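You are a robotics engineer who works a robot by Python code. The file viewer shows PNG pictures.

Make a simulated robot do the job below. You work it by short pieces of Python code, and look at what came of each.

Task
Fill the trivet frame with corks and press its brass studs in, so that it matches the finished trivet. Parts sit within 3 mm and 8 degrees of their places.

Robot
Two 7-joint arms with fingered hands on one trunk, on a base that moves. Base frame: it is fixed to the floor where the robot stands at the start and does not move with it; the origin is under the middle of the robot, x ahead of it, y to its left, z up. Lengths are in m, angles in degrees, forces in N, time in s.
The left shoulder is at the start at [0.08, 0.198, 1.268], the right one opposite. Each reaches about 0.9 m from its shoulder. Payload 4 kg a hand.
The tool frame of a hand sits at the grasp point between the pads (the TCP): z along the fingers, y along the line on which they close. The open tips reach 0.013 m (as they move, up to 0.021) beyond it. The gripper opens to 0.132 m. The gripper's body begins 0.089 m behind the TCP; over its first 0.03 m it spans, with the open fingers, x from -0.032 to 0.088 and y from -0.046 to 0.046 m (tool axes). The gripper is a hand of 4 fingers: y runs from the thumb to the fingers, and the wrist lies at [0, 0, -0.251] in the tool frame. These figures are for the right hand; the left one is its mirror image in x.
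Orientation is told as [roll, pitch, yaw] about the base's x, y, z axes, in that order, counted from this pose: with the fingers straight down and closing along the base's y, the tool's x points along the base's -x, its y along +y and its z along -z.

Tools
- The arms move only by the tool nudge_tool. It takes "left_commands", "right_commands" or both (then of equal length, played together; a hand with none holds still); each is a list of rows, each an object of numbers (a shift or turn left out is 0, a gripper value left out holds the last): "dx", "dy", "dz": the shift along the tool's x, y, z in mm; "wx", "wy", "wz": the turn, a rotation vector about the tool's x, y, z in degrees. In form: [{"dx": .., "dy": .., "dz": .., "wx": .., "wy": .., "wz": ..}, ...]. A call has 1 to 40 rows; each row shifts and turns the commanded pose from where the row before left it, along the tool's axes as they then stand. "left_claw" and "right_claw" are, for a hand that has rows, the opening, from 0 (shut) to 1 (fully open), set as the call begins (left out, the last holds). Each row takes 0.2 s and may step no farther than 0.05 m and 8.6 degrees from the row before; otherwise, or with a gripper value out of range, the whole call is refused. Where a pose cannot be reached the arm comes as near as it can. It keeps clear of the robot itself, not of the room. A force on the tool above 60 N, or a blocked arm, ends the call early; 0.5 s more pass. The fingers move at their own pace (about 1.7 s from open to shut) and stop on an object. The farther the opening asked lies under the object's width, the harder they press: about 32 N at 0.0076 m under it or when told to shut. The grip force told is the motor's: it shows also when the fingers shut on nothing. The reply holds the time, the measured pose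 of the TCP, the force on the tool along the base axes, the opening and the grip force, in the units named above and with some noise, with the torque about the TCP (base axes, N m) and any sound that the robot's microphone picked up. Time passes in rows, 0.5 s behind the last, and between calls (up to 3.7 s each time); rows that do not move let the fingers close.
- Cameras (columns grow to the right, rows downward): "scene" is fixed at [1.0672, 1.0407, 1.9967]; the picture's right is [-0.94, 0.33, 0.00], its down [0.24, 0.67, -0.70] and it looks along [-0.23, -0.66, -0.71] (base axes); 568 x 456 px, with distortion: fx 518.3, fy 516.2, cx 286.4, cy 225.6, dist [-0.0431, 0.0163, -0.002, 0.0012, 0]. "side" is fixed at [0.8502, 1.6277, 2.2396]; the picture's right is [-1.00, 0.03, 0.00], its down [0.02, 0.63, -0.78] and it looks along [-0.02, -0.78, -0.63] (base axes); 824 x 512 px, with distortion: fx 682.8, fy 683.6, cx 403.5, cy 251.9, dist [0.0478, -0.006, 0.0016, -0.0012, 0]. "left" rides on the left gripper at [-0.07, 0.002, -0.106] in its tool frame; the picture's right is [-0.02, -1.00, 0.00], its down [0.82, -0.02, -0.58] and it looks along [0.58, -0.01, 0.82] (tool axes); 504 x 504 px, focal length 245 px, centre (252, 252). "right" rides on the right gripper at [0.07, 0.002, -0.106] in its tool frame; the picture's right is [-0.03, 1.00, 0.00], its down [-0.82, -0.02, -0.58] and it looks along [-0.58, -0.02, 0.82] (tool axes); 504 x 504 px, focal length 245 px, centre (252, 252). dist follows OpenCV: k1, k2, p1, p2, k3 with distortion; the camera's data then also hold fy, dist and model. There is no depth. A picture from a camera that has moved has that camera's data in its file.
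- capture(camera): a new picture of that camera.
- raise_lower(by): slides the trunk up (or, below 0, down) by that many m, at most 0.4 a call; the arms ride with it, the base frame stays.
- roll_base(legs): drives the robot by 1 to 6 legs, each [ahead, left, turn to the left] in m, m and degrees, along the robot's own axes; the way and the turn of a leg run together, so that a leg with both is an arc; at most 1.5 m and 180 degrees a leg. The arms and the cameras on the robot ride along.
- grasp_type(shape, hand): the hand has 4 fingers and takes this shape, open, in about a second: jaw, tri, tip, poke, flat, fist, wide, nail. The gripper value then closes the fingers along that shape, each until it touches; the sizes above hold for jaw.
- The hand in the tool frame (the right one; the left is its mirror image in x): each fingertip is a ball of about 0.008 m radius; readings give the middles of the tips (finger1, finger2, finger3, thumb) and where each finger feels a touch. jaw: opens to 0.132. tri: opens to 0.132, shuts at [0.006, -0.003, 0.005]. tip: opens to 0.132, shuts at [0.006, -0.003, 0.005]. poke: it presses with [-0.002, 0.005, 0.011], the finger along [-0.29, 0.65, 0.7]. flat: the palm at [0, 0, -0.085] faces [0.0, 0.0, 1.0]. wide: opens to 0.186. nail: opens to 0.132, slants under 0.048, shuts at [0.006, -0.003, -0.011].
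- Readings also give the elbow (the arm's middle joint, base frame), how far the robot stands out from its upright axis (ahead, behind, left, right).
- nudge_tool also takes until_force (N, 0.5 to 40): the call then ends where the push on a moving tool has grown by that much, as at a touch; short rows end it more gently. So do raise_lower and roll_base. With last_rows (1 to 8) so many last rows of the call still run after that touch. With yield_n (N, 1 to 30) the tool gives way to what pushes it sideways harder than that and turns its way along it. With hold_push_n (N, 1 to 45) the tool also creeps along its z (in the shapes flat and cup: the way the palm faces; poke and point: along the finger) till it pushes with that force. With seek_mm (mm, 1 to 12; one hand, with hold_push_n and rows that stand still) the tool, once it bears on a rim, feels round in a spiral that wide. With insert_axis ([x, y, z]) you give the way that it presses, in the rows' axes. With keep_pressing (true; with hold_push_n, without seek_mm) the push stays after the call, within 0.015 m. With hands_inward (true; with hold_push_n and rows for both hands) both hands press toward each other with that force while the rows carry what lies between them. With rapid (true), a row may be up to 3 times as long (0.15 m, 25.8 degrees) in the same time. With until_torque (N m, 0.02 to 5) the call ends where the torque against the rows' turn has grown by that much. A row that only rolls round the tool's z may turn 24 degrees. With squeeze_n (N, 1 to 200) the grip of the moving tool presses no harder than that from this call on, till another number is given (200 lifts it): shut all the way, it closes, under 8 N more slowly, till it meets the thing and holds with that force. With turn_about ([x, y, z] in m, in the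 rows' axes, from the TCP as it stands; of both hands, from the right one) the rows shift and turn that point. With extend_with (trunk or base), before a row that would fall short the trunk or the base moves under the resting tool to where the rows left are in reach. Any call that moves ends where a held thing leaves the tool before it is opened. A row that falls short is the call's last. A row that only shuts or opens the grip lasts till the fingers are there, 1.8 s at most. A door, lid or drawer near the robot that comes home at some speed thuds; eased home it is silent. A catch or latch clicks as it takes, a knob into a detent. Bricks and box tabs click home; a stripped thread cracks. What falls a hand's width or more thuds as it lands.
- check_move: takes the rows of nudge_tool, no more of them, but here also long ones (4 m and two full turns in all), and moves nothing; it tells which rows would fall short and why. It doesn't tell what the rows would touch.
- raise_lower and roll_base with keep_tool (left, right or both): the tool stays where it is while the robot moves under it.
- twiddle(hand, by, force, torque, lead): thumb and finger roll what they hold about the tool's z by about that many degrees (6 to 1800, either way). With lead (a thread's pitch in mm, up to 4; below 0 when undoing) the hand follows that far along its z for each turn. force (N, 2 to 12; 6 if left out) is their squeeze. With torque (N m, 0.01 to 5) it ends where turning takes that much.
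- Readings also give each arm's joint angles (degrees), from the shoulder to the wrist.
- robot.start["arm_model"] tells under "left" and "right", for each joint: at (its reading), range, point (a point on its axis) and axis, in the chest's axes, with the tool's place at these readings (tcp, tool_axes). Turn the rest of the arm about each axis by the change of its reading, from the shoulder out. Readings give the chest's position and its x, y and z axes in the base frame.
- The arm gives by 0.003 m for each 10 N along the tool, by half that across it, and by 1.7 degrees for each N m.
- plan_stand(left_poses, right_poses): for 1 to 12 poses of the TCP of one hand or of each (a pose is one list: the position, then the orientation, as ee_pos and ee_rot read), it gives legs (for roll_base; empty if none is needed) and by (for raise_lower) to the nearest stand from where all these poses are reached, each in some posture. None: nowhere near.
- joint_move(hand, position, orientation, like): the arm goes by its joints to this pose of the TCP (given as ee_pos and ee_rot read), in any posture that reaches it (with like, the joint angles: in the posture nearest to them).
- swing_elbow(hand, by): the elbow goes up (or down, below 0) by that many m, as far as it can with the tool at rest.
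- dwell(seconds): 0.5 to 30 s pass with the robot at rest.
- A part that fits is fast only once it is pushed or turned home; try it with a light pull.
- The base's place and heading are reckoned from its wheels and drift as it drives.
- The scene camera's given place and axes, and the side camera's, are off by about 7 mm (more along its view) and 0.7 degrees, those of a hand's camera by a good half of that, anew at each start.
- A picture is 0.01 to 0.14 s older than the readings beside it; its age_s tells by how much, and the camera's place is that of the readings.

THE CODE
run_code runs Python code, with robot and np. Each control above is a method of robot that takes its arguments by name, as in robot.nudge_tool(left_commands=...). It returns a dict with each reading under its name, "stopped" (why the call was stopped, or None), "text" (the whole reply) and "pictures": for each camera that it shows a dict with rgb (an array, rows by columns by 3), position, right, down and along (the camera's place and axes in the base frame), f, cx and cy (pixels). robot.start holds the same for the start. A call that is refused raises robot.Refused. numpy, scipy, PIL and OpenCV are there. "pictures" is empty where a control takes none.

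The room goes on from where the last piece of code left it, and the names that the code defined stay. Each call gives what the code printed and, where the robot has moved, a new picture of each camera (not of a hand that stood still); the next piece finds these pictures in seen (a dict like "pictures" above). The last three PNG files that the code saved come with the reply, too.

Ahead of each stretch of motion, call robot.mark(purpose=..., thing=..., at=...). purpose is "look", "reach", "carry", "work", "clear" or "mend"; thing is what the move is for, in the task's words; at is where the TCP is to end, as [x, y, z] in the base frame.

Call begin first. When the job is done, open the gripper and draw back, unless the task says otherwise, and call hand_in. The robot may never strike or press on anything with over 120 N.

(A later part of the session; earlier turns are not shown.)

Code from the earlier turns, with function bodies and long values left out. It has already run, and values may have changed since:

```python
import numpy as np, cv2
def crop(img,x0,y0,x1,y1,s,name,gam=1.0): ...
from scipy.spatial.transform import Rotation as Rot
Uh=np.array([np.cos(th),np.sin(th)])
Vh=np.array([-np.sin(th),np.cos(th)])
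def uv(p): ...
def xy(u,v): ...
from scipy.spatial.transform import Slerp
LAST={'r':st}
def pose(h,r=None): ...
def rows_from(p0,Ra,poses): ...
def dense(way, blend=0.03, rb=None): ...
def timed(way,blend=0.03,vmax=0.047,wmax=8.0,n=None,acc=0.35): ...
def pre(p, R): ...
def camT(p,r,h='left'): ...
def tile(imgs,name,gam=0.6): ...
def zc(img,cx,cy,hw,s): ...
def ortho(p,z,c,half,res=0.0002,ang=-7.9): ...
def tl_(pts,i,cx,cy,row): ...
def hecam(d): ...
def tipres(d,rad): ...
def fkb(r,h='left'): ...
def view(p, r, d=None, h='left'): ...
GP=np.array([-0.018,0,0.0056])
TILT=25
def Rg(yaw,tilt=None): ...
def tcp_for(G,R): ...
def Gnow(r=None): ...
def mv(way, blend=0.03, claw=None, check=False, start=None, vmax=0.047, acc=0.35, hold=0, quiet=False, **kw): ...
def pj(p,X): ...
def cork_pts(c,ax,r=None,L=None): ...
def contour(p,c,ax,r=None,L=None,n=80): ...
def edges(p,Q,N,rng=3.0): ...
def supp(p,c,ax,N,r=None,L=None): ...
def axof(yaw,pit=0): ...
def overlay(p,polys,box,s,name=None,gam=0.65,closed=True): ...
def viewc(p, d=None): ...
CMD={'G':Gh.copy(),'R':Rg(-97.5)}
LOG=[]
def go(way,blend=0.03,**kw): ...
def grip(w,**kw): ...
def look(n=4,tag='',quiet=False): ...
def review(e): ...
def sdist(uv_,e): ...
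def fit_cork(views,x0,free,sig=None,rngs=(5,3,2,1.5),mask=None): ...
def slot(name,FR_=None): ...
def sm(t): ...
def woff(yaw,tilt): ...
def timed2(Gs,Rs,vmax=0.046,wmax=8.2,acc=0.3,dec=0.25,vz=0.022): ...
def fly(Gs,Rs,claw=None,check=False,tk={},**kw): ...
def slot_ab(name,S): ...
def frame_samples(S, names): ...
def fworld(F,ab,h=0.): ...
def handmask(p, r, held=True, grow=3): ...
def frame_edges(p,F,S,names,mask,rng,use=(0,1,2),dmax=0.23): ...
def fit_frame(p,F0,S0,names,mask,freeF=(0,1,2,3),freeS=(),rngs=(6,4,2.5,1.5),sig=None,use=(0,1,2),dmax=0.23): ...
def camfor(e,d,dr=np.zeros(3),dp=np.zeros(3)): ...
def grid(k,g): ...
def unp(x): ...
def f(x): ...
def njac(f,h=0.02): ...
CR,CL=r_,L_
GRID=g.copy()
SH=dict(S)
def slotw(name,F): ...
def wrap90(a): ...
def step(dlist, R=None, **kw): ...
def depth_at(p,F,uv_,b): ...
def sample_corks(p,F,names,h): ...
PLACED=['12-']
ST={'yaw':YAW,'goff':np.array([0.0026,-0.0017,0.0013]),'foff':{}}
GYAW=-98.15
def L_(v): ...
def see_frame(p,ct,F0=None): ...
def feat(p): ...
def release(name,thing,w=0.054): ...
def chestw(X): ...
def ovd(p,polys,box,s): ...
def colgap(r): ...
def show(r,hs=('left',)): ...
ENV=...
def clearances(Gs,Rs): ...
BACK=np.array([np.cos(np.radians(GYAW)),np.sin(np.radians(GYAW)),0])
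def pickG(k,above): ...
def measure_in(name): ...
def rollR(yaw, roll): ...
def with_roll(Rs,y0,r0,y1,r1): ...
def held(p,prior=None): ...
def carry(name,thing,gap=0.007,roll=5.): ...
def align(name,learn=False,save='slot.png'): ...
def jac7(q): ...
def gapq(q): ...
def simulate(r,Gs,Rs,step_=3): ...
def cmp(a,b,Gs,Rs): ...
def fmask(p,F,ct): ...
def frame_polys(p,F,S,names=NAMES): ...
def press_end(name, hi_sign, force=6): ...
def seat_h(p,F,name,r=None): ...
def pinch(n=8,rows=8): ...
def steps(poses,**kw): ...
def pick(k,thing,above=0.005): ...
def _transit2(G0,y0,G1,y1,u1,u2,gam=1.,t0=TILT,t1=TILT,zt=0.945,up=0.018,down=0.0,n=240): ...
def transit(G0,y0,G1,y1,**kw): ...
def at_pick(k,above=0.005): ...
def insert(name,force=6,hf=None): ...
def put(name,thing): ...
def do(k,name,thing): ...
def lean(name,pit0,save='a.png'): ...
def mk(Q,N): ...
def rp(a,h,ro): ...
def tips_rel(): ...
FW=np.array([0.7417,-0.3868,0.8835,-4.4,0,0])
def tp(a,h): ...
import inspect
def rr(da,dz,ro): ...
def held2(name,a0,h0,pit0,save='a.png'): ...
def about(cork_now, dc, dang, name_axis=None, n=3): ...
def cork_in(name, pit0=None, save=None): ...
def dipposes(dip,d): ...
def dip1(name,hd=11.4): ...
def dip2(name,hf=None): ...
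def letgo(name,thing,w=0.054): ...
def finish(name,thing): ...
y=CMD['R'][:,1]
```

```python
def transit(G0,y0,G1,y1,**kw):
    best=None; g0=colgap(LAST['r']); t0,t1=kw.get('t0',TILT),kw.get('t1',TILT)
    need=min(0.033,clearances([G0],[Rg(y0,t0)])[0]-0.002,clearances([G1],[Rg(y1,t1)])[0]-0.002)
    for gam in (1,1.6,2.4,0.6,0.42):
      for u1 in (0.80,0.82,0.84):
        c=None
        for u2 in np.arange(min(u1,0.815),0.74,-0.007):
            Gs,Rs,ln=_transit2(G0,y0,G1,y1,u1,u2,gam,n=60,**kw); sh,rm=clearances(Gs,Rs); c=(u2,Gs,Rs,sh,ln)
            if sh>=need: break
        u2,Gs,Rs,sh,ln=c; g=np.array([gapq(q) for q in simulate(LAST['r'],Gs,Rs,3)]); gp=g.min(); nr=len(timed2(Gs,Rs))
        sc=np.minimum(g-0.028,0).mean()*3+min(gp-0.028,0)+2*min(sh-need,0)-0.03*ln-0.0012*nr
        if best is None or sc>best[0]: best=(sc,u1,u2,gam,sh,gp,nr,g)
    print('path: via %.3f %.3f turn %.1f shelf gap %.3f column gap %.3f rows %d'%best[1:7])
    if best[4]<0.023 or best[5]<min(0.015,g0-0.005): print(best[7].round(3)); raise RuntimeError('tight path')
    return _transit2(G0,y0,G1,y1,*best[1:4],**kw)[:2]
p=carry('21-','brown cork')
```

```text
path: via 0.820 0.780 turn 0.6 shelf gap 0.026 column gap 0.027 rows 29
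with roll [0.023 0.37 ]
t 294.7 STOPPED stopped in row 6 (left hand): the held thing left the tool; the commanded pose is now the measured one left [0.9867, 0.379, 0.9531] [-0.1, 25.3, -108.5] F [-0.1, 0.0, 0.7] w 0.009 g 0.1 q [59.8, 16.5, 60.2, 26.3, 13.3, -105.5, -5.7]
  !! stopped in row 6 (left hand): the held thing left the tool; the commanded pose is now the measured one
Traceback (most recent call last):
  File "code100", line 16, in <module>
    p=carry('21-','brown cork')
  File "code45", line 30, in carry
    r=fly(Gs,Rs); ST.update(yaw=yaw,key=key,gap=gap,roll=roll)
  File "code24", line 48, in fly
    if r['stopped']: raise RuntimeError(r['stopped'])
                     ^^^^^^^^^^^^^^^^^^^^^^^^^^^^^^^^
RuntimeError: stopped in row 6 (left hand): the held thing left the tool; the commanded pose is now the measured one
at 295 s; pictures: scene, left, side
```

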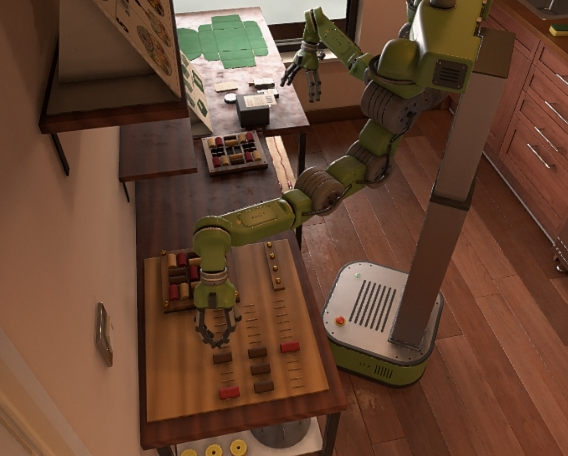

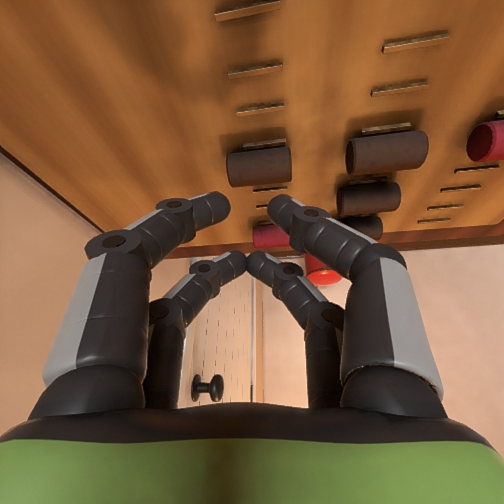

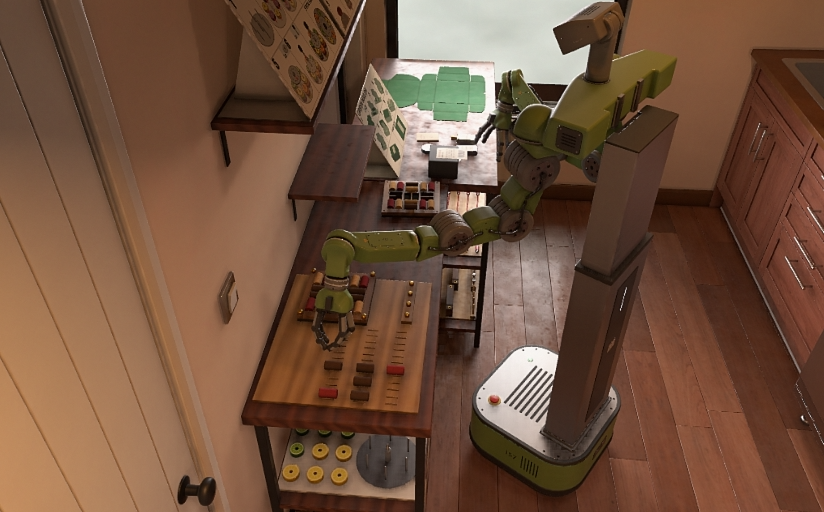

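```python
for e in LOG:
    if e['tag'].startswith('held ') or e['tag'].startswith('over '):
        r_0=e['r']; ft=np.array(r_0['left_fingertips'])*1e3; t=r_0.get('left_touch')
        print(e['tag'].ljust(9),'t',r_0['time'],'w',r_0['left_width'],'g',r_0['left_gripper_force'],ft[0].round(1),ft[3].round(1),'touch',[None if k is None else (np.array(k)*1e3).round(1).tolist() for k in (t[0],t[3])] if t else None, 'far',None if not t else (t[1] is not None,t[2] is not None))
eh=[e for e in LOG if e['tag']=='held A4'][-1]; crop(eh['p']['f32'],160,140,360,280,5,'a.png',gam=0.55)
LAST['r'].get('time')
p=look(6,'after slip'); crop(p['f32'],180,90,450,270,4,'b.png',gam=0.6)
x_,er=fit_cork([p],[*grid('A4',GRID),GRID[3],CR,CL,0],[0,1,3],sig=[6,6,5],rngs=(8,5,2,1.5)); print((x_[:3]-grid('A4',GRID))*1e3,x_[3],er)
print(LAST['r']['text'])
```

```text
held A1   t 31.9 w 0.0356 g 3.3 [-18.6  29.8   4.8] [-18.4 -27.4   4.2] touch [[-17.8, 24.3, 5.2], [-17.8, -20.7, 5.0]] far (False, False)
over 12+  t 38.6 w 0.0372 g 2.5 [-17.7  30.3   5.8] [-17.8 -26.9   5.5] touch [[-17.4, 23.6, 5.7], [-17.5, -20.6, 5.9]] far (False, False)
over 12+  t 38.6 w 0.0372 g 2.5 [-17.7  30.3   5.8] [-17.8 -26.9   5.5] touch [[-17.4, 23.6, 5.7], [-17.5, -20.6, 5.9]] far (False, False)
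over A2   t 50.5 w 0.0551 g 0.1 [-18.2  36.5   5.5] [-18.2 -35.4   5.9] touch None far None
held A2   t 53.0 w 0.0353 g 3.8 [-17.9  28.3   5.1] [-18.4 -28.2   5.2] touch [[-18.3, 21.9, 4.7], [-18.1, -23.0, 4.8]] far (False, False)
over 10+  t 59.9 w 0.0365 g 2.7 [-17.9  28.8   6.5] [-18.4 -27.5   6. ] touch [[-18.6, 22.9, 5.8], [-17.6, -22.5, 7.1]] far (False, False)
held C1   t 71.6 w 0.035 g 8.0 [-18.3  28.4   5. ] [-18.7 -26.4   4. ] touch [[-18.2, 22.4, 4.9], [-18.5, -21.9, 4.0]] far (False, False)
held fallen t 77.6 w 0.0357 g 0.0 [-18.   29.6   6.8] [-18.3 -29.3   5.3] touch [[-18.8, 23.8, 5.6], [-18.2, -22.5, 4.8]] far (False, False)
held fallen 2 t 78.8 w 0.0275 g 7.9 [-18.7  27.3   5.3] [-17.9 -29.8   5.6] touch [[-17.7, 22.4, 5.4], [-18.4, -24.1, 4.8]] far (False, False)
over 10-  t 85.5 w 0.0281 g 8.4 [-17.8  28.1   4.8] [-18.5 -27.4   4.6] touch [[-17.9, 21.2, 5.1], [-18.4, -22.9, 4.5]] far (False, False)
held C2   t 98.7 w 0.0253 g 10.1 [-17.3  29.2   4.6] [-18.1 -26.5   4.7] touch [[-18.4, 22.9, 4.7], [-17.5, -22.4, 5.3]] far (False, False)
over 20+  t 104.6 w 0.0251 g 9.5 [-17.3  29.2   4.6] [-18.1 -26.5   4.7] touch [[-18.5, 23.4, 4.8], [-18.5, -21.6, 5.3]] far (False, False)
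held B2   t 119.3 w 0.0269 g 7.7 [-17.7  28.1   5.1] [-18.  -28.6   5.3] touch [[-17.5, 22.7, 4.9], [-18.1, -22.4, 5.2]] far (False, False)
over 20-  t 125.2 w 0.0256 g 8.0 [-17.7  28.1   5.1] [-18.  -28.6   5.3] touch [[-18.4, 23.1, 4.7], [-17.2, -21.9, 5.1]] far (False, False)
held A3   t 138.1 w 0.0262 g 8.2 [-18.4  27.    4.9] [-18.4 -28.4   5.4] touch [[-18.2, 22.2, 4.9], [-17.6, -22.9, 4.8]] far (False, False)
over 22+  t 144.2 w 0.0263 g 8.4 [-18.4  27.    4.9] [-17.6 -28.    4.7] touch [[-18.1, 22.6, 4.9], [-18.2, -22.8, 4.6]] far (False, False)
held A5   t 156.2 w 0.0276 g 8.2 [-17.5  27.6   5.2] [-18.  -29.1   4.9] touch [[-18.1, 22.2, 5.2], [-18.1, -23.1, 4.7]] far (False, False)
over 22-  t 162.2 w 0.0269 g 7.9 [-17.5  27.6   5.2] [-18.  -29.1   4.9] touch [[-18.1, 21.6, 5.6], [-18.4, -23.3, 4.9]] far (False, False)
held C5   t 174.3 w 0.0246 g 7.2 [-17.7  28.8   5.4] [-18.2 -28.9   5. ] touch [[-18.2, 22.2, 4.0], [-17.4, -23.0, 5.3]] far (False, False)
over 00+  t 180.2 w 0.0246 g 7.9 [-17.6  27.1   4.9] [-17.5 -27.6   4.8] touch [[-17.4, 23.0, 5.1], [-17.6, -22.1, 5.2]] far (False, False)
held B3   t 193.4 w 0.026 g 8.1 [-17.8  28.9   5.8] [-18.1 -26.5   5.5] touch [[-17.9, 22.9, 5.0], [-18.4, -22.5, 5.1]] far (False, False)
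over 00-  t 199.8 w 0.0257 g 8.3 [-18.2  28.7   4.8] [-18.1 -26.5   5.5] touch [[-17.8, 24.3, 5.1], [-17.9, -20.9, 5.2]] far (False, False)
held C3   t 212.0 w 0.0256 g 7.9 [-18.3  28.1   5.8] [-17.7 -26.8   4.7] touch [[-19.1, 24.6, 5.7], [-17.6, -21.7, 5.1]] far (False, False)
over 02+  t 217.5 w 0.0257 g 8.5 [-18.3  28.1   5.8] [-17.7 -26.8   4.7] touch [[-18.6, 23.5, 5.0], [-17.4, -20.8, 5.2]] far (False, False)
held C6   t 230.1 w 0.0256 g 8.2 [-17.9  29.5   5.3] [-17.6 -27.6   5.3] touch [[-17.9, 23.3, 5.5], [-17.8, -22.1, 4.9]] far (False, False)
over 02-  t 236.6 w 0.0251 g 7.8 [-17.9  29.5   5.3] [-17.6 -27.6   5.3] touch [[-17.8, 24.0, 4.8], [-18.3, -21.2, 4.6]] far (False, False)
held A4   t 293.2 w 0.0261 g 7.6 [-17.8  29.6   5.2] [-17.7 -27.    4.9] touch [[-18.0, 22.9, 4.8], [-18.1, -21.6, 4.6]] far (False, False)
after slip G [0.9823 0.3658 0.9403] read-cmd [184.8 768.3  31.3] [ -7.11   1.   165.92]
[ 5.83051391 -1.44260412  0.        ] -8.257606467229218 0.18073155136804075
time: 294.7
left_ee_pos: [0.9867, 0.379, 0.9531]
left_ee_rot: [-0.1, 25.3, -108.5]
left_ft_force: [-0.1, 0.0, 0.7]
left_moment: [-0.01, -0.01, -0.01]
left_width: 0.009
left_gripper_force: 0.1
left_shape: tip
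left_fingertips: [[-0.0175, 0.0165, 0.0067], [0.0187, 0.0066, 0.0058], [0.018, -0.0068, 0.0057], [-0.0181, -0.0173, 0.0059]]
left_joint angles: [59.8, 16.5, 60.2, 26.3, 13.3, -105.5, -5.7]
left_elbow: [0.6587, 0.1808, 1.1496]
right_ee_pos: [0.4464, -0.5208, 0.99]
right_ee_rot: [0.0, -15.2, 25.3]
right_ft_force: [-0.4, 0.1, 0.6]
right_moment: [-0.04, 0.03, 0.01]
right_width: 0.132
right_gripper_force: 0.0
right_shape: jaw
right_fingertips: [[0.0175, 0.0741, 0.0048], [-0.0172, 0.0737, 0.0053], [-0.0184, -0.0745, 0.0052], [0.018, -0.0744, 0.0051]]
right_joint angles: [20.6, -18.6, 91.1, 42.4, 135.5, 149.1, -51.4]
right_elbow: [0.2477, -0.2898, 1.1358]
left joints allow a turn about the tool's z of: [170.0, -180.0]
trunk travel left (down, up): [-0.722, 0.118]
robot x, y, heading: [0.2593, 0.0121, -41.2]
stands out: [0.579, 0.275, 0.788, 0.397]
chest position: [0.2644, 0.0139, 1.3117]
chest axes: [[0.7528, -0.6583, -0.0018], [0.6583, 0.7528, -0.002], [0.0027, 0.0003, 1.0]]
stops so far: 1
stopped in row 6 (left hand): the held thing left the tool; the commanded pose is now the measured one
at 295 s; pictures: a.png, b.png
```

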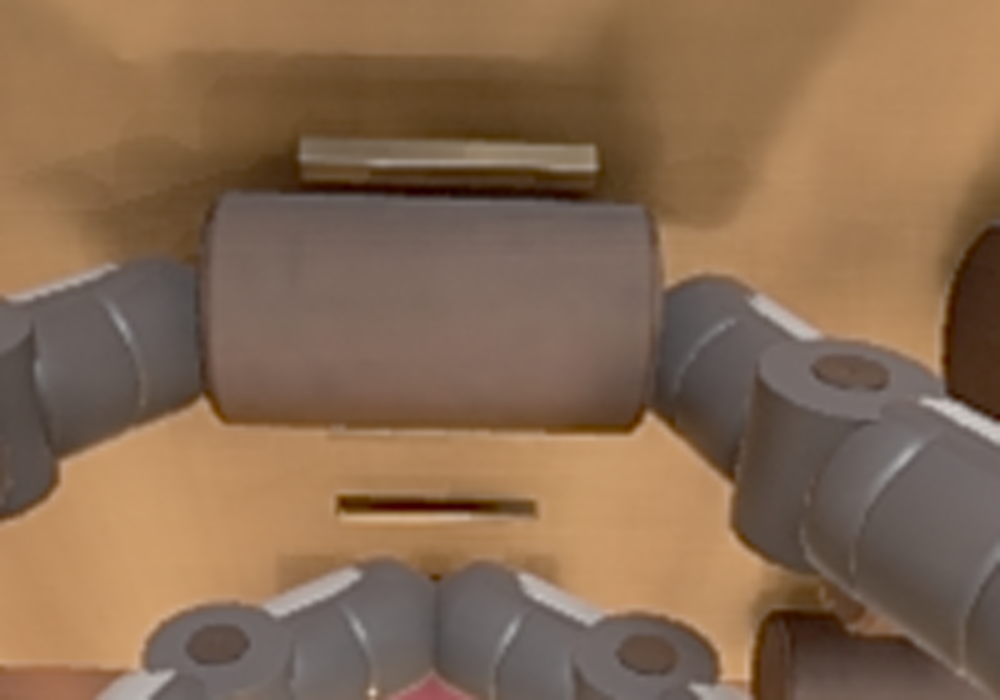

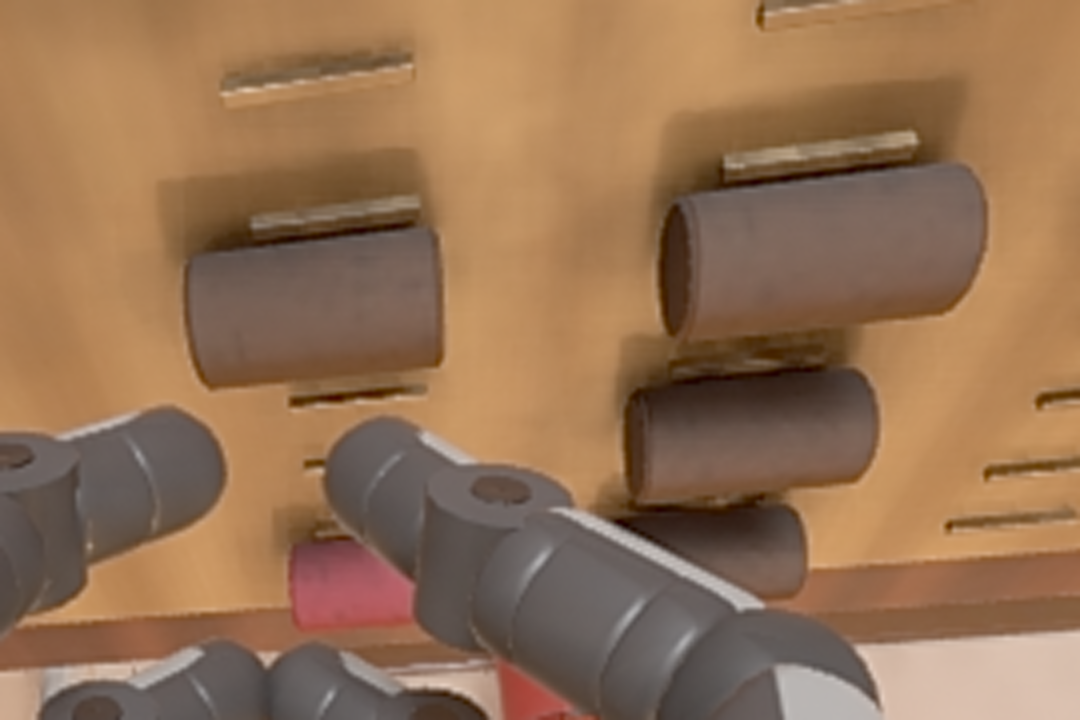

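```python
for e in LOG:
    if (e['tag'].startswith('held ') or e['tag'].startswith('over ')) and e['r']['left_gripper_force']>1:
        p=e['p']; x_,er,ct=held(p,np.array([0,0,0.005])); x_,er,ct=held(p,ct); w=(x_[:3]-p['G'])*1e3
        print(e['tag'].ljust(13),'t',e['r']['time'],'g',e['r']['left_gripper_force'],'ct',(ct*1e3).round(1),'radial',round(np.hypot(ct[0],ct[2])*1e3,1),'dz',round(w[2],1),round(er,2),'F',e['r']['left_ft_force'])
```

```text
held A1       t 31.9 g 3.3 ct [-1.5  1.7  8.9] radial 9.0 dz -8.7 0.42 F [-0.6, 0.3, 0.0]
over 12+      t 38.6 g 2.5 ct [-1.1  1.7  3.9] radial 4.0 dz -4.0 0.22 F [0.0, 0.3, 0.2]
over 12+      t 38.6 g 2.5 ct [-1.1  1.7  3.9] radial 4.0 dz -4.0 0.22 F [0.0, 0.3, 0.2]
held A2       t 53.0 g 3.8 ct [-1.8 -0.1  6.2] radial 6.4 dz -6.4 0.24 F [-0.1, 0.5, -0.2]
over 10+      t 59.9 g 2.7 ct [-1.6  0.8  8.1] radial 8.3 dz -8.1 0.31 F [0.4, 0.6, -0.2]
held C1       t 71.6 g 8.0 ct [-0.7  1.   5.6] radial 5.6 dz -5.4 0.23 F [0.5, -1.2, -0.7]
held fallen 2 t 78.8 g 7.9 ct [-0.  -1.   5.2] radial 5.2 dz -4.7 0.23 F [-0.4, -0.4, -0.1]
over 10-      t 85.5 g 8.4 ct [-0.3 -0.2  4.4] radial 4.4 dz -4.0 0.29 F [-0.6, 0.4, -0.7]
held C2       t 98.7 g 10.1 ct [-2.2  0.8  4.6] radial 5.1 dz -5.1 0.18 F [0.0, -0.1, 0.7]
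over 20+      t 104.6 g 9.5 ct [-1.3  1.2  8.6] radial 8.7 dz -8.2 0.46 F [-0.3, -0.4, -0.6]
held B2       t 119.3 g 7.7 ct [-2.2  0.1  4.1] radial 4.6 dz -4.6 0.19 F [-1.0, 0.0, 0.5]
over 20-      t 125.2 g 8.0 ct [-1.7  0.9  5.6] radial 5.9 dz -5.7 0.19 F [-0.7, 0.3, -0.1]
held A3       t 138.1 g 8.2 ct [-0.8 -0.8  7.4] radial 7.4 dz -7.0 0.22 F [0.1, -0.5, 0.3]
over 22+      t 144.2 g 8.4 ct [-0.3 -0.2  8.9] radial 8.9 dz -8.2 0.22 F [0.5, 0.8, -1.0]
held A5       t 156.2 g 8.2 ct [-2.  -0.5  6. ] radial 6.3 dz -6.3 0.38 F [0.0, -1.0, 0.7]
over 22-      t 162.2 g 7.9 ct [-1.2  0.4  7.7] radial 7.8 dz -7.5 0.22 F [-0.4, -0.6, -0.2]
held C5       t 174.3 g 7.2 ct [-0.7 -0.   6.6] radial 6.6 dz -6.2 0.23 F [0.1, -0.9, -0.6]
over 00+      t 180.2 g 7.9 ct [-0.2  1.1  9.4] radial 9.4 dz -8.5 0.25 F [0.3, -0.5, -0.1]
held B3       t 193.4 g 8.1 ct [-0.2  0.9  4.3] radial 4.3 dz -4.0 0.18 F [-0.3, 0.4, 0.0]
over 00-      t 199.8 g 8.3 ct [-0.2  1.3  4.2] radial 4.2 dz -3.8 0.32 F [0.0, -0.2, 0.1]
held C3       t 212.0 g 7.9 ct [-1.9  1.1  6.9] radial 7.2 dz -7.1 0.47 F [0.0, -0.3, 0.5]
over 02+      t 217.5 g 8.5 ct [-2.5  2.1  6.7] radial 7.1 dz -6.9 0.33 F [0.3, 0.3, 0.3]
held C6       t 230.1 g 8.2 ct [0.4 0.8 6.1] radial 6.1 dz -5.4 0.19 F [0.0, -0.3, -0.8]
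over 02-      t 236.6 g 7.8 ct [0.8 1.7 6.5] radial 6.5 dz -5.4 0.32 F [0.0, -0.3, 0.2]
held A4       t 293.2 g 7.6 ct [-0.5  0.7  5.6] radial 5.6 dz -5.2 0.14 F [-0.2, -0.1, 0.1]
at 295 s; pictures: none, as the robot has not moved
```

```python
T_,R_=pose('left'); CMD['G'],CMD['R']=T_+R_@GP,R_
cA=grid('A4',GRID)+[0.0058,-0.0014,0]
def at_pick(k,above=0.005,c=None,n=8):
    c=grid(k,GRID) if c is None else c
    for it in range(2):
        p=look(4,'at '+k); x,er=fit_cork([p],[*c,GRID[3],CR,CL,0],[0,1,2,3],sig=[3,3,1.5,1],rngs=(6,4,2,1.5))
        e=x[:3]+[0,0,above]+0.001*BACK-p['G']; print('pick error mm',(e*1000).round(1),'yaw',round(x[3],1),'fit',round(er,2))
        if it==0: ST['goff']=ST['goff']+0.3*e*(er<0.45)
        if er>0.6 or np.abs(e).max()>0.007:
            overlay(p,[contour(p,x[:3],axof(x[3]))[0]],(150,130,350,270),4,'pick.png'); raise RuntimeError('check the pick')
        if np.hypot(e[0],e[1])<0.0028 and abs(e[2])<0.0018 or it==1: break
        step([e*0.6,e*0.4])
    ct0=p['Rt'].T@(x[:3]-p['G']); r=pinch(n); t=r.get('left_touch')
    if not t or t[0] is None or t[3] is None or r['left_gripper_force']<0.6*n: print(t); raise RuntimeError('no grip')
    p=look(4,'held '+k,quiet=True); x,er,ct=held(p,ct0); ST['ct']=ct
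    print('in hand',(ct*1000).round(1),'world',((x[:3]-p['G'])*1000).round(1),round(er,2))
G1=cA+[0,0,0.003]+0.001*BACK+np.array([0.001,0,-0.0007])
robot.mark(purpose='mend',thing='brown cork',at=L_(tcp_for(G1,Rg(GYAW))))
Gs=[];Rs=[]
for s in np.linspace(0,1,40):
    k=sm(s/0.6); Gs.append(np.r_[(CMD['G']+(G1-CMD['G'])*k)[:2],CMD['G'][2]+(G1[2]-CMD['G'][2])*(s**1.6)]); Rs.append(Slerp([0,1],Rot.from_matrix([CMD['R'],Rg(GYAW)]))(float(k)).as_matrix())
fly(np.array(Gs),np.array(Rs),claw=0.056/0.132,tk=dict(vz=0.013,vmax=0.02)); ST['yaw']=GYAW; ST['roll']=0.
at_pick('A4',0.003,cA)
```

```text
t 297.1 left [0.9852, 0.4096, 0.8946] [0.1, 25.3, -98.4] F [0.2, -0.8, -0.1] w 0.0549 g 0.0 q [61.7, 25.6, 46.7, 20.6, 7.2, -96.7, 1.7]
at A4 G [0.9832 0.3959 0.8818] read-cmd [-1.1  3.3 -0.9] [ 0.28 -0.13 -0.29]
pick error mm [-0.3 -2.   2.2] yaw -8.2 fit 0.17
t 298.0 left [0.9854, 0.4066, 0.8959] [0.1, 25.3, -98.4] F [-0.4, 0.1, 0.5] w 0.0549 g 0.0 q [61.5, 25.6, 46.9, 20.5, 7.3, -97.1, 2.1]
at A4 G [0.9834 0.3929 0.8831] read-cmd [-0.7  2.3 -1.8] [ 0.28 -0.13 -0.29]
pick error mm [-1.   0.2  0.4] yaw -8.1 fit 0.23
t 300.5 left [0.9854, 0.4065, 0.8958] [0.1, 25.3, -98.4] F [-0.6, 0.6, 0.2] w 0.0259 g 7.9 q [61.5, 25.6, 46.9, 20.5, 7.3, -97.1, 2.1]
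in hand [0.4 0.1 3. ] world [ 0.3  1.6 -2.5] 0.18
at 300 s; pictures: scene, left, side
```

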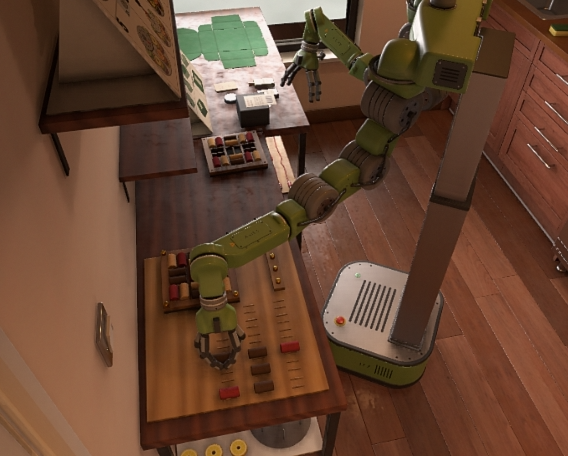

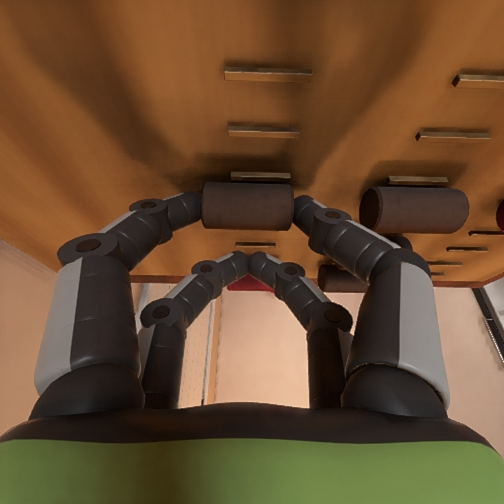

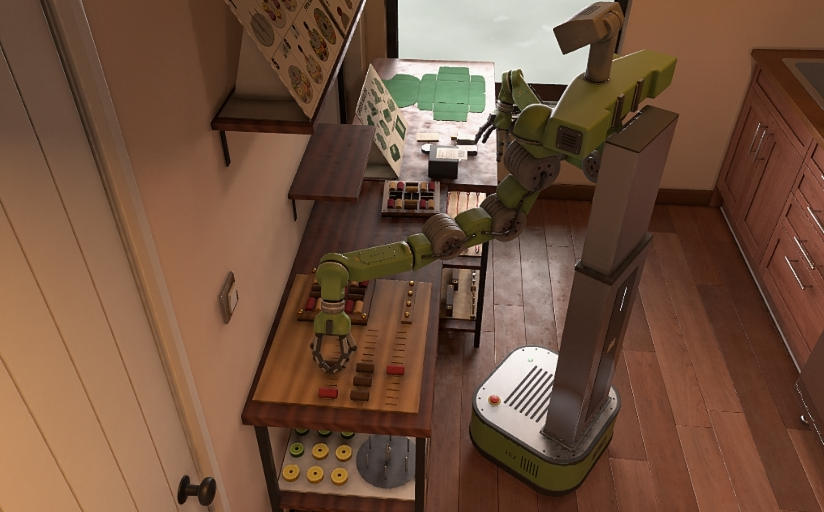

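```python
def carry(name,thing,gap=0.007,roll=5.):
    a,b,ha,hb=slot_ab(name,SH); key=-185 if hb>ha else -275; yaw=key+(FW[3]+5)-0.05
    y=Rg(yaw)[:,1]; low=np.r_[Vh,0] if key==-185 else -np.r_[Uh,0]; roll*=np.sign(y@low); ST['low']=y*np.sign(y@low)
    R=rollR(yaw,roll)@Rg(yaw); off=ST['foff'][key]
    G=slotw(name,FW)+[0,0,CR+gap]-R@ST['ct']+off-0.0005*ST['low']
    robot.mark(purpose='carry',thing=thing,at=L_(tcp_for(G-[0,0,gap+0.0055],R)))
    Gs,Rs=transit(CMD['G'],ST['yaw'],G,yaw,up=0.016,down=0.010); Rs=with_roll(Rs,ST['yaw'],0,yaw,roll); print('with roll',np.round(clearances(Gs,Rs),3))
    r=fly(Gs,Rs,tk=dict(acc=0.17)); ST.update(yaw=yaw,key=key,gap=gap,roll=roll)
    return align(name,True)
p=carry('21-','brown cork')
```

```text
path: via 0.820 0.780 turn 0.6 shelf gap 0.027 column gap 0.026 rows 29
with roll [0.023 0.37 ]
t 307.5 left [0.7916, -0.4148, 0.9161] [-5.5, 24.7, 83.0] F [0.6, -0.2, -0.3] w 0.0253 g 8.4 q [-10.6, 18.1, 50.4, 31.9, 41.7, -94.2, -105.8]
frame [ 0.7406 -0.3868  0.8836 -4.5837 -0.0126 -0.1347] 0.32 89 | in hand [0.5 0.9 3.2] 0.26 | cork-slot [-1.8  2.4 17. ] toward low end 2.0 dyaw -0.26
at 308 s; pictures: scene, left, side, slot.png
```

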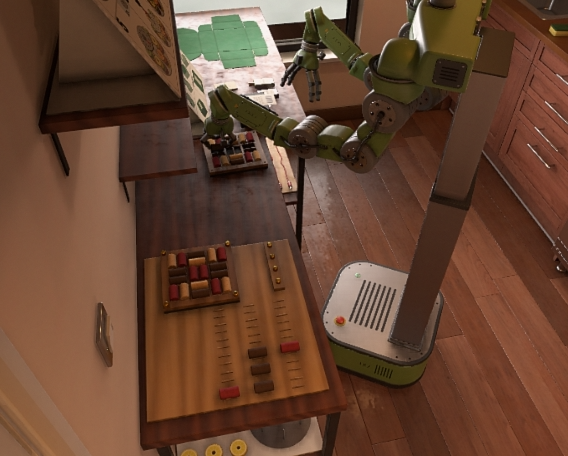

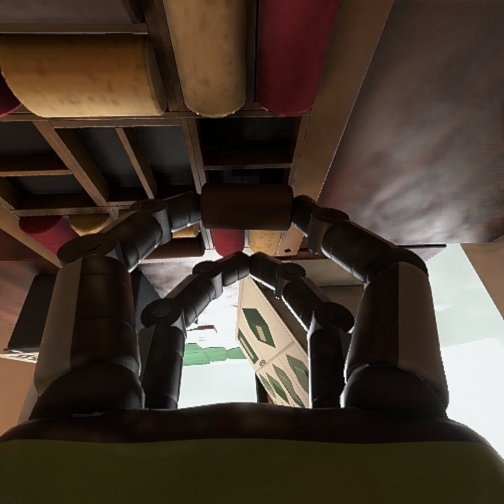

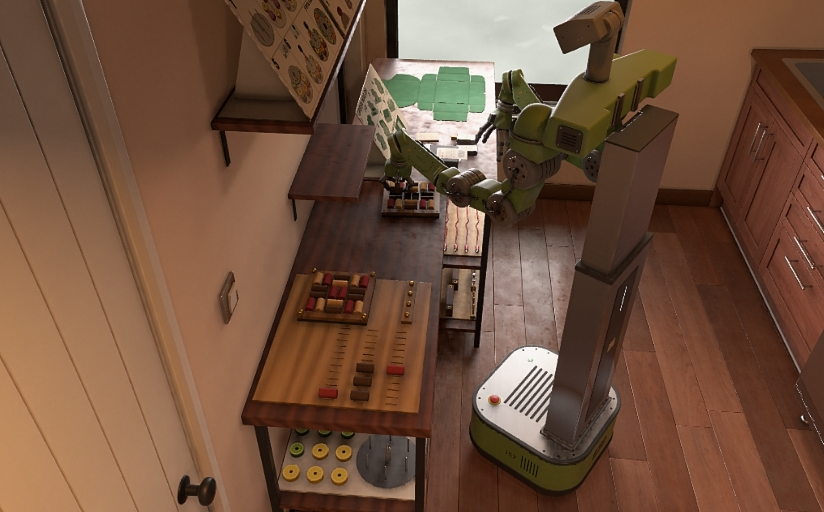

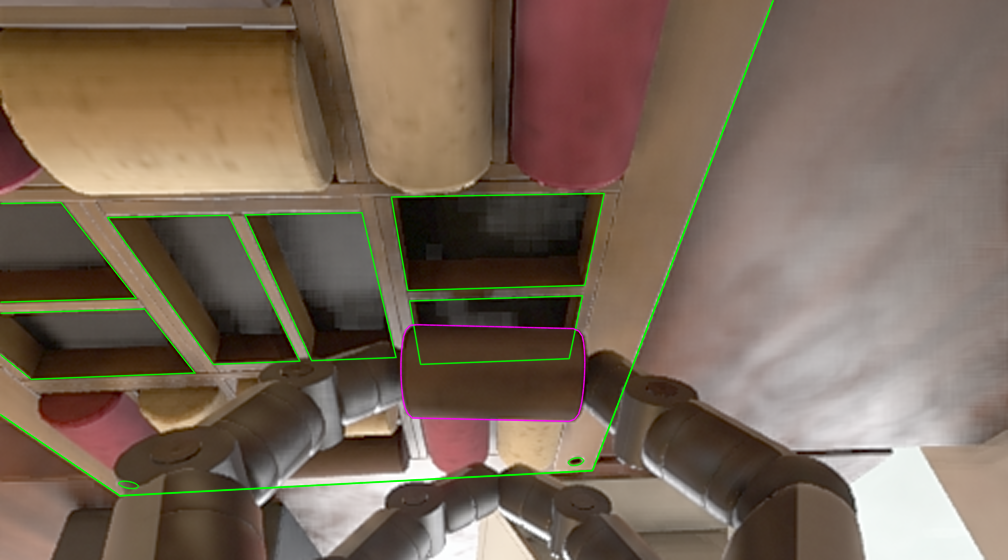

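```python
def dip2(name,hf=None):
    ct=ST['ct']; pin=-(Rg(ST['yaw'])@ct)[2]*1000; hf=hf or float(np.clip(11.2-pin,4.0,8.6)); d=ST['d'].copy(); h0=d[2]*1000
    dip=[(10.5,1.4,0.8),(min(9.6,(10.5+hf)/2+0.5),1.0,0.45),(hf,0.2,0)]
    if ST['al']<0.3: dip=[(min(h0,11.4),1.2,1)]+dip
    r=steps(dipposes(dip,d),until_force=5)
    if not r['stopped']: ST['roll']=0.
    d,pt,p=measure_in(name); al=ST['low']@d*1000
    if r['stopped'] or r['left_ft_force'][2]>2.6 or abs(al)>1.4 or d[2]*1000>min(hf+2.6,10.3) or abs(pt)>4: raise RuntimeError('check the insertion')
dip1('21-')
```

```text
t 308.8 left [0.793, -0.4154, 0.9103] [-5.6, 24.8, 83.1] F [-0.8, -0.3, 0.3] w 0.0253 g 8.2 q [-10.6, 18.9, 49.2, 31.5, 41.2, -93.0, -106.5]
dip: along 0.8 across -0.7 h 11.8 pitch -5.2 dyaw 0.6 | corners (-22.2,1.9) (21.7,-2.1) | fits 0.28 0.29 73
at 309 s; pictures: scene, left, side, dip.png
```

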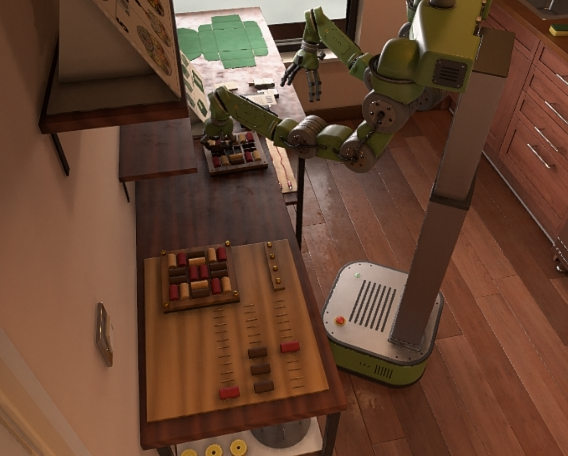

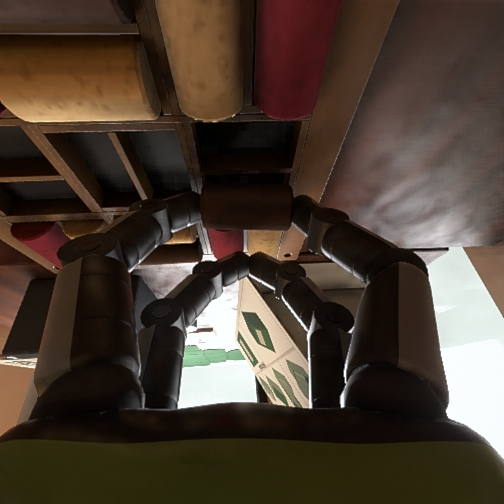

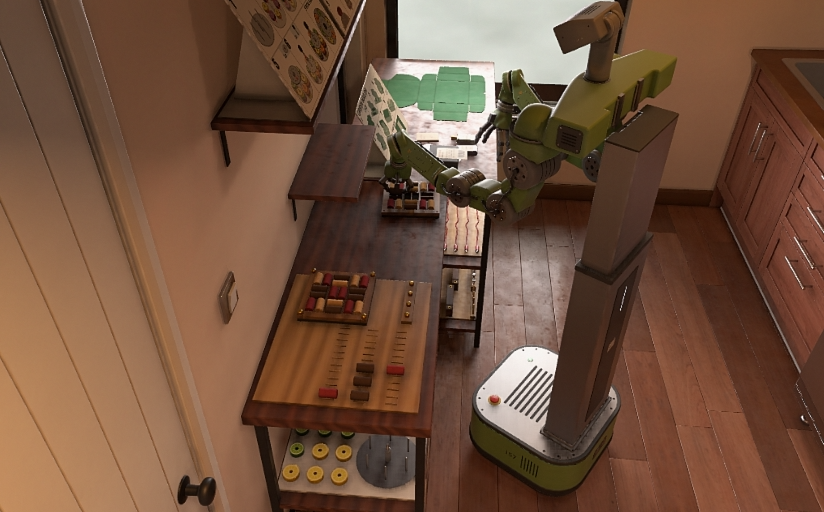

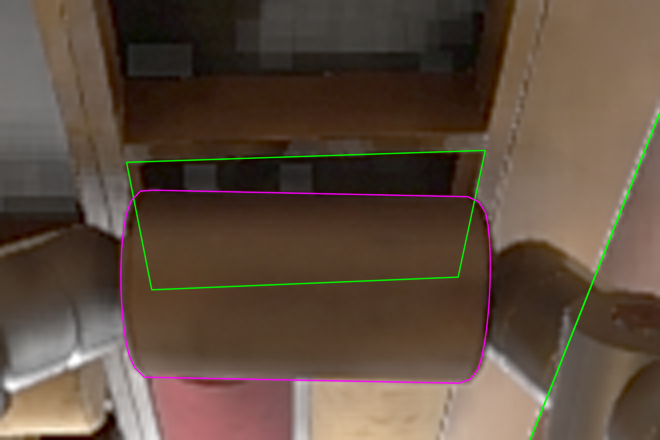

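```python
dip2('21-'); letgo('21-','brown cork')
```

```text
t 309.9 left [0.7946, -0.4171, 0.9064] [-0.1, 24.9, 85.3] F [-0.3, 0.3, 1.1] w 0.0273 g 8.1 q [-9.1, 24.0, 46.0, 27.0, 45.8, -94.5, -106.7]
in: cork-slot [-0.9 -0.   8.3] along tool y 0.9 pitch -1.7 fits 0.31 0.38 70
t 311.5 left [0.7945, -0.4171, 0.9064] [-0.2, 24.9, 85.2] F [-0.1, -0.2, 0.5] w 0.0551 g 0.0 q [-9.1, 23.9, 46.0, 27.1, 45.7, -94.4, -106.7]
21- seat height mm 0.6 pitch -0.8 fits 0.23 0.15 65
read-cmd [-3.1  2.5 -3.7]
at 312 s; pictures: scene, left, side, seat.png
```

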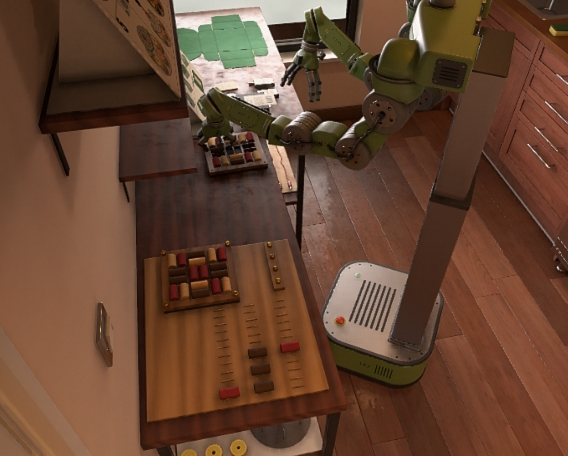

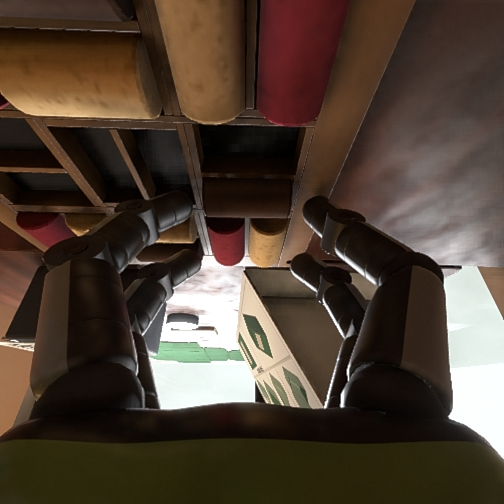

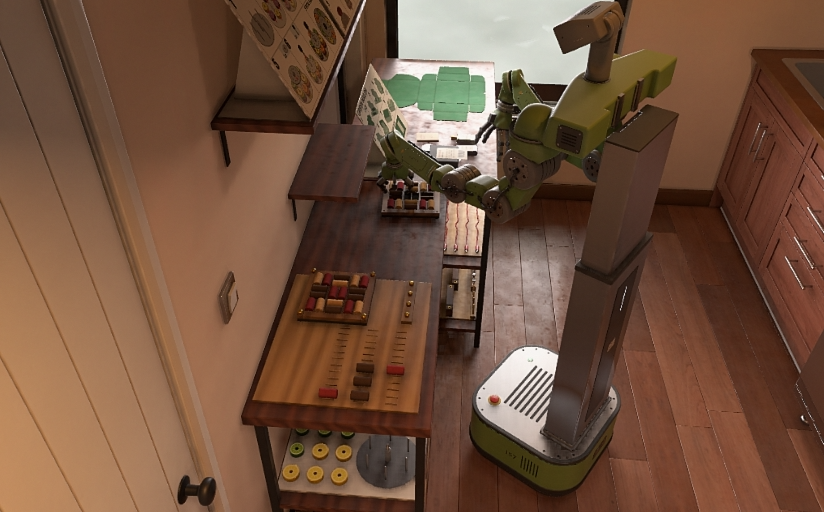

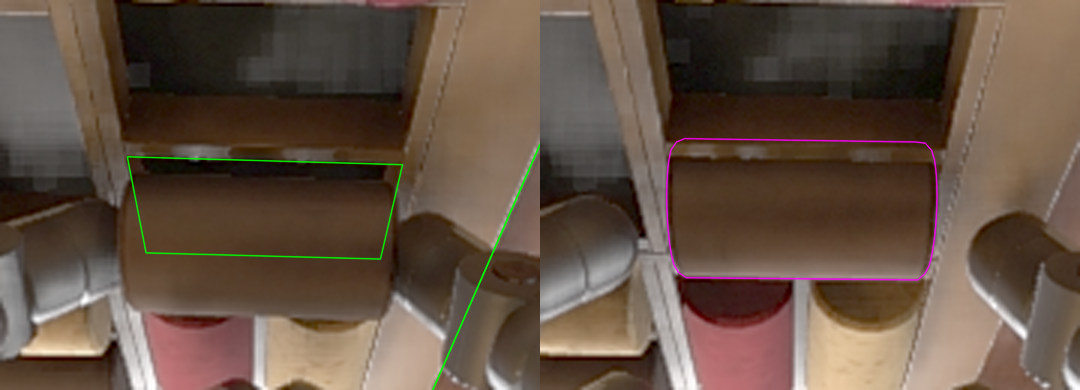

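```python
def put1(name,thing):
    carry(name,thing); d=ST['d']
    if not ST['ok'] or np.hypot(d[0],d[1])>0.006 or abs(ST['dy'])>3 or d[2]<CR+0.002: raise RuntimeError('check the alignment')
    dip1(name)
pick('B4','brown cork',0.0032); put1('21+','brown cork')
```

```text
path: via 0.820 0.780 turn 1.0 shelf gap 0.023 column gap 0.024 rows 28
[0.158 0.158 0.14  0.114 0.09  0.068 0.049 0.035 0.027 0.024 0.024 0.026
 0.029 0.033 0.037 0.04  0.045 0.052 0.061 0.071 0.082 0.093 0.093]
Traceback (most recent call last):
  File "code107", line 5, in <module>
    pick('B4','brown cork',0.0032); put1('21+','brown cork')
    ~~~~^^^^^^^^^^^^^^^^^^^^^^^^^^
  File "code57", line 35, in pick
    Gs,Rs=transit(CMD['G'],ST['yaw'],G,GYAW,up=0.016,down=0.02); Rs=with_roll(Rs,ST['yaw'],ST['roll'],GYAW,0)
          ~~~~~~~^^^^^^^^^^^^^^^^^^^^^^^^^^^^^^^^^^^^^^^^^^^^^^
  File "code100", line 14, in transit
    if best[4]<0.023 or best[5]<min(0.015,g0-0.005): print(best[7].round(3)); raise RuntimeError('tight path')
                                                                              ^^^^^^^^^^^^^^^^^^^^^^^^^^^^^^^^
RuntimeError: tight path
at 312 s; pictures: none, as the robot has not moved
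```

```python
def transit(G0,y0,G1,y1,**kw):
    best=None; g0=colgap(LAST['r']); t0,t1=kw.get('t0',TILT),kw.get('t1',TILT)
    need=min(0.033,clearances([G0],[Rg(y0,t0)])[0]-0.002,clearances([G1],[Rg(y1,t1)])[0]-0.002)
    for gam in (1,1.6,2.4,0.6,0.42):
      for u1 in (0.80,0.82,0.84):
        c=None
        for u2 in np.arange(min(u1,0.815),0.74,-0.007):
            Gs,Rs,ln=_transit2(G0,y0,G1,y1,u1,u2,gam,n=60,**kw); sh,rm=clearances(Gs,Rs); c=(u2,Gs,Rs,sh,ln)
            if sh>=need: break
        u2,Gs,Rs,sh,ln=c; g=np.array([gapq(q) for q in simulate(LAST['r'],Gs,Rs,3)]); gp=g.min(); nr=len(timed2(Gs,Rs))
        sc=np.minimum(g-0.028,0).mean()*3+min(gp-0.028,0)+2*min(sh-need,0)-0.03*ln-0.0012*nr
        if best is None or sc>best[0]: best=(sc,u1,u2,gam,sh,gp,nr,g)
    print('path: via %.3f %.3f turn %.1f shelf gap %.3f column gap %.3f rows %d'%best[1:7])
    if best[4]<max(0.019,min(0.025,need-0.002)) or best[5]<min(0.015,g0-0.005): print(best[7].round(3)); raise RuntimeError('tight path')
    return _transit2(G0,y0,G1,y1,*best[1:4],**kw)[:2]
pick('B4','brown cork',0.0032); put1('21+','brown cork')
```

```text
path: via 0.820 0.780 turn 1.0 shelf gap 0.023 column gap 0.024 rows 28
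t 318.1 left [0.9016, 0.42, 0.8957] [0.4, 25.0, -98.2] F [0.7, -0.4, -0.2] w 0.0555 g 0.0 q [66.7, 0.7, 67.8, 30.3, 11.2, -101.6, -2.8]
at B4 G [0.8996 0.4062 0.883 ] read-cmd [-1.5  1.8 -0.3] [-0.05 -0.36 -0.22]
pick error mm [-1.7 -2.1  1.4] yaw -8.1 fit 0.18
t 320.7 left [0.9014, 0.42, 0.8954] [0.3, 24.9, -98.0] F [0.3, 0.2, -0.1] w 0.0285 g 8.4 q [66.7, 0.8, 67.8, 30.2, 11.2, -101.6, -2.8]
in hand [-1.3  0.   2.1] world [ 0.  -0.3 -2.4] 0.2
path: via 0.820 0.773 turn 0.4 shelf gap 0.027 column gap 0.022 rows 31
with roll [0.026 0.367]
t 328.3 left [0.7954, -0.3904, 0.9178] [-5.9, 24.6, 83.2] F [0.7, -0.2, -0.8] w 0.0282 g 8.0 q [-8.7, 12.1, 56.6, 33.4, 43.0, -96.7, -105.9]
frame [ 0.7416 -0.3873  0.8835 -4.3776  0.0404 -0.2129] 0.15 48 | in hand [-1.7  0.5  0.6] 0.35 | cork-slot [-0.8  2.5 20.3] toward low end 1.0 dyaw 0.44
t 329.1 left [0.7967, -0.3919, 0.9087] [-5.9, 24.7, 83.2] F [0.4, 0.1, 0.3] w 0.0282 g 7.6 q [-8.8, 12.7, 55.1, 33.1, 42.4, -95.1, -106.8]
dip: along 0.0 across -0.7 h 11.6 pitch -5.8 dyaw -0.6 | corners (-23.1,1.9) (20.8,-2.6) | fits 0.23 0.17 42
at 329 s; pictures: scene, left, side, slot.png, dip.png
```

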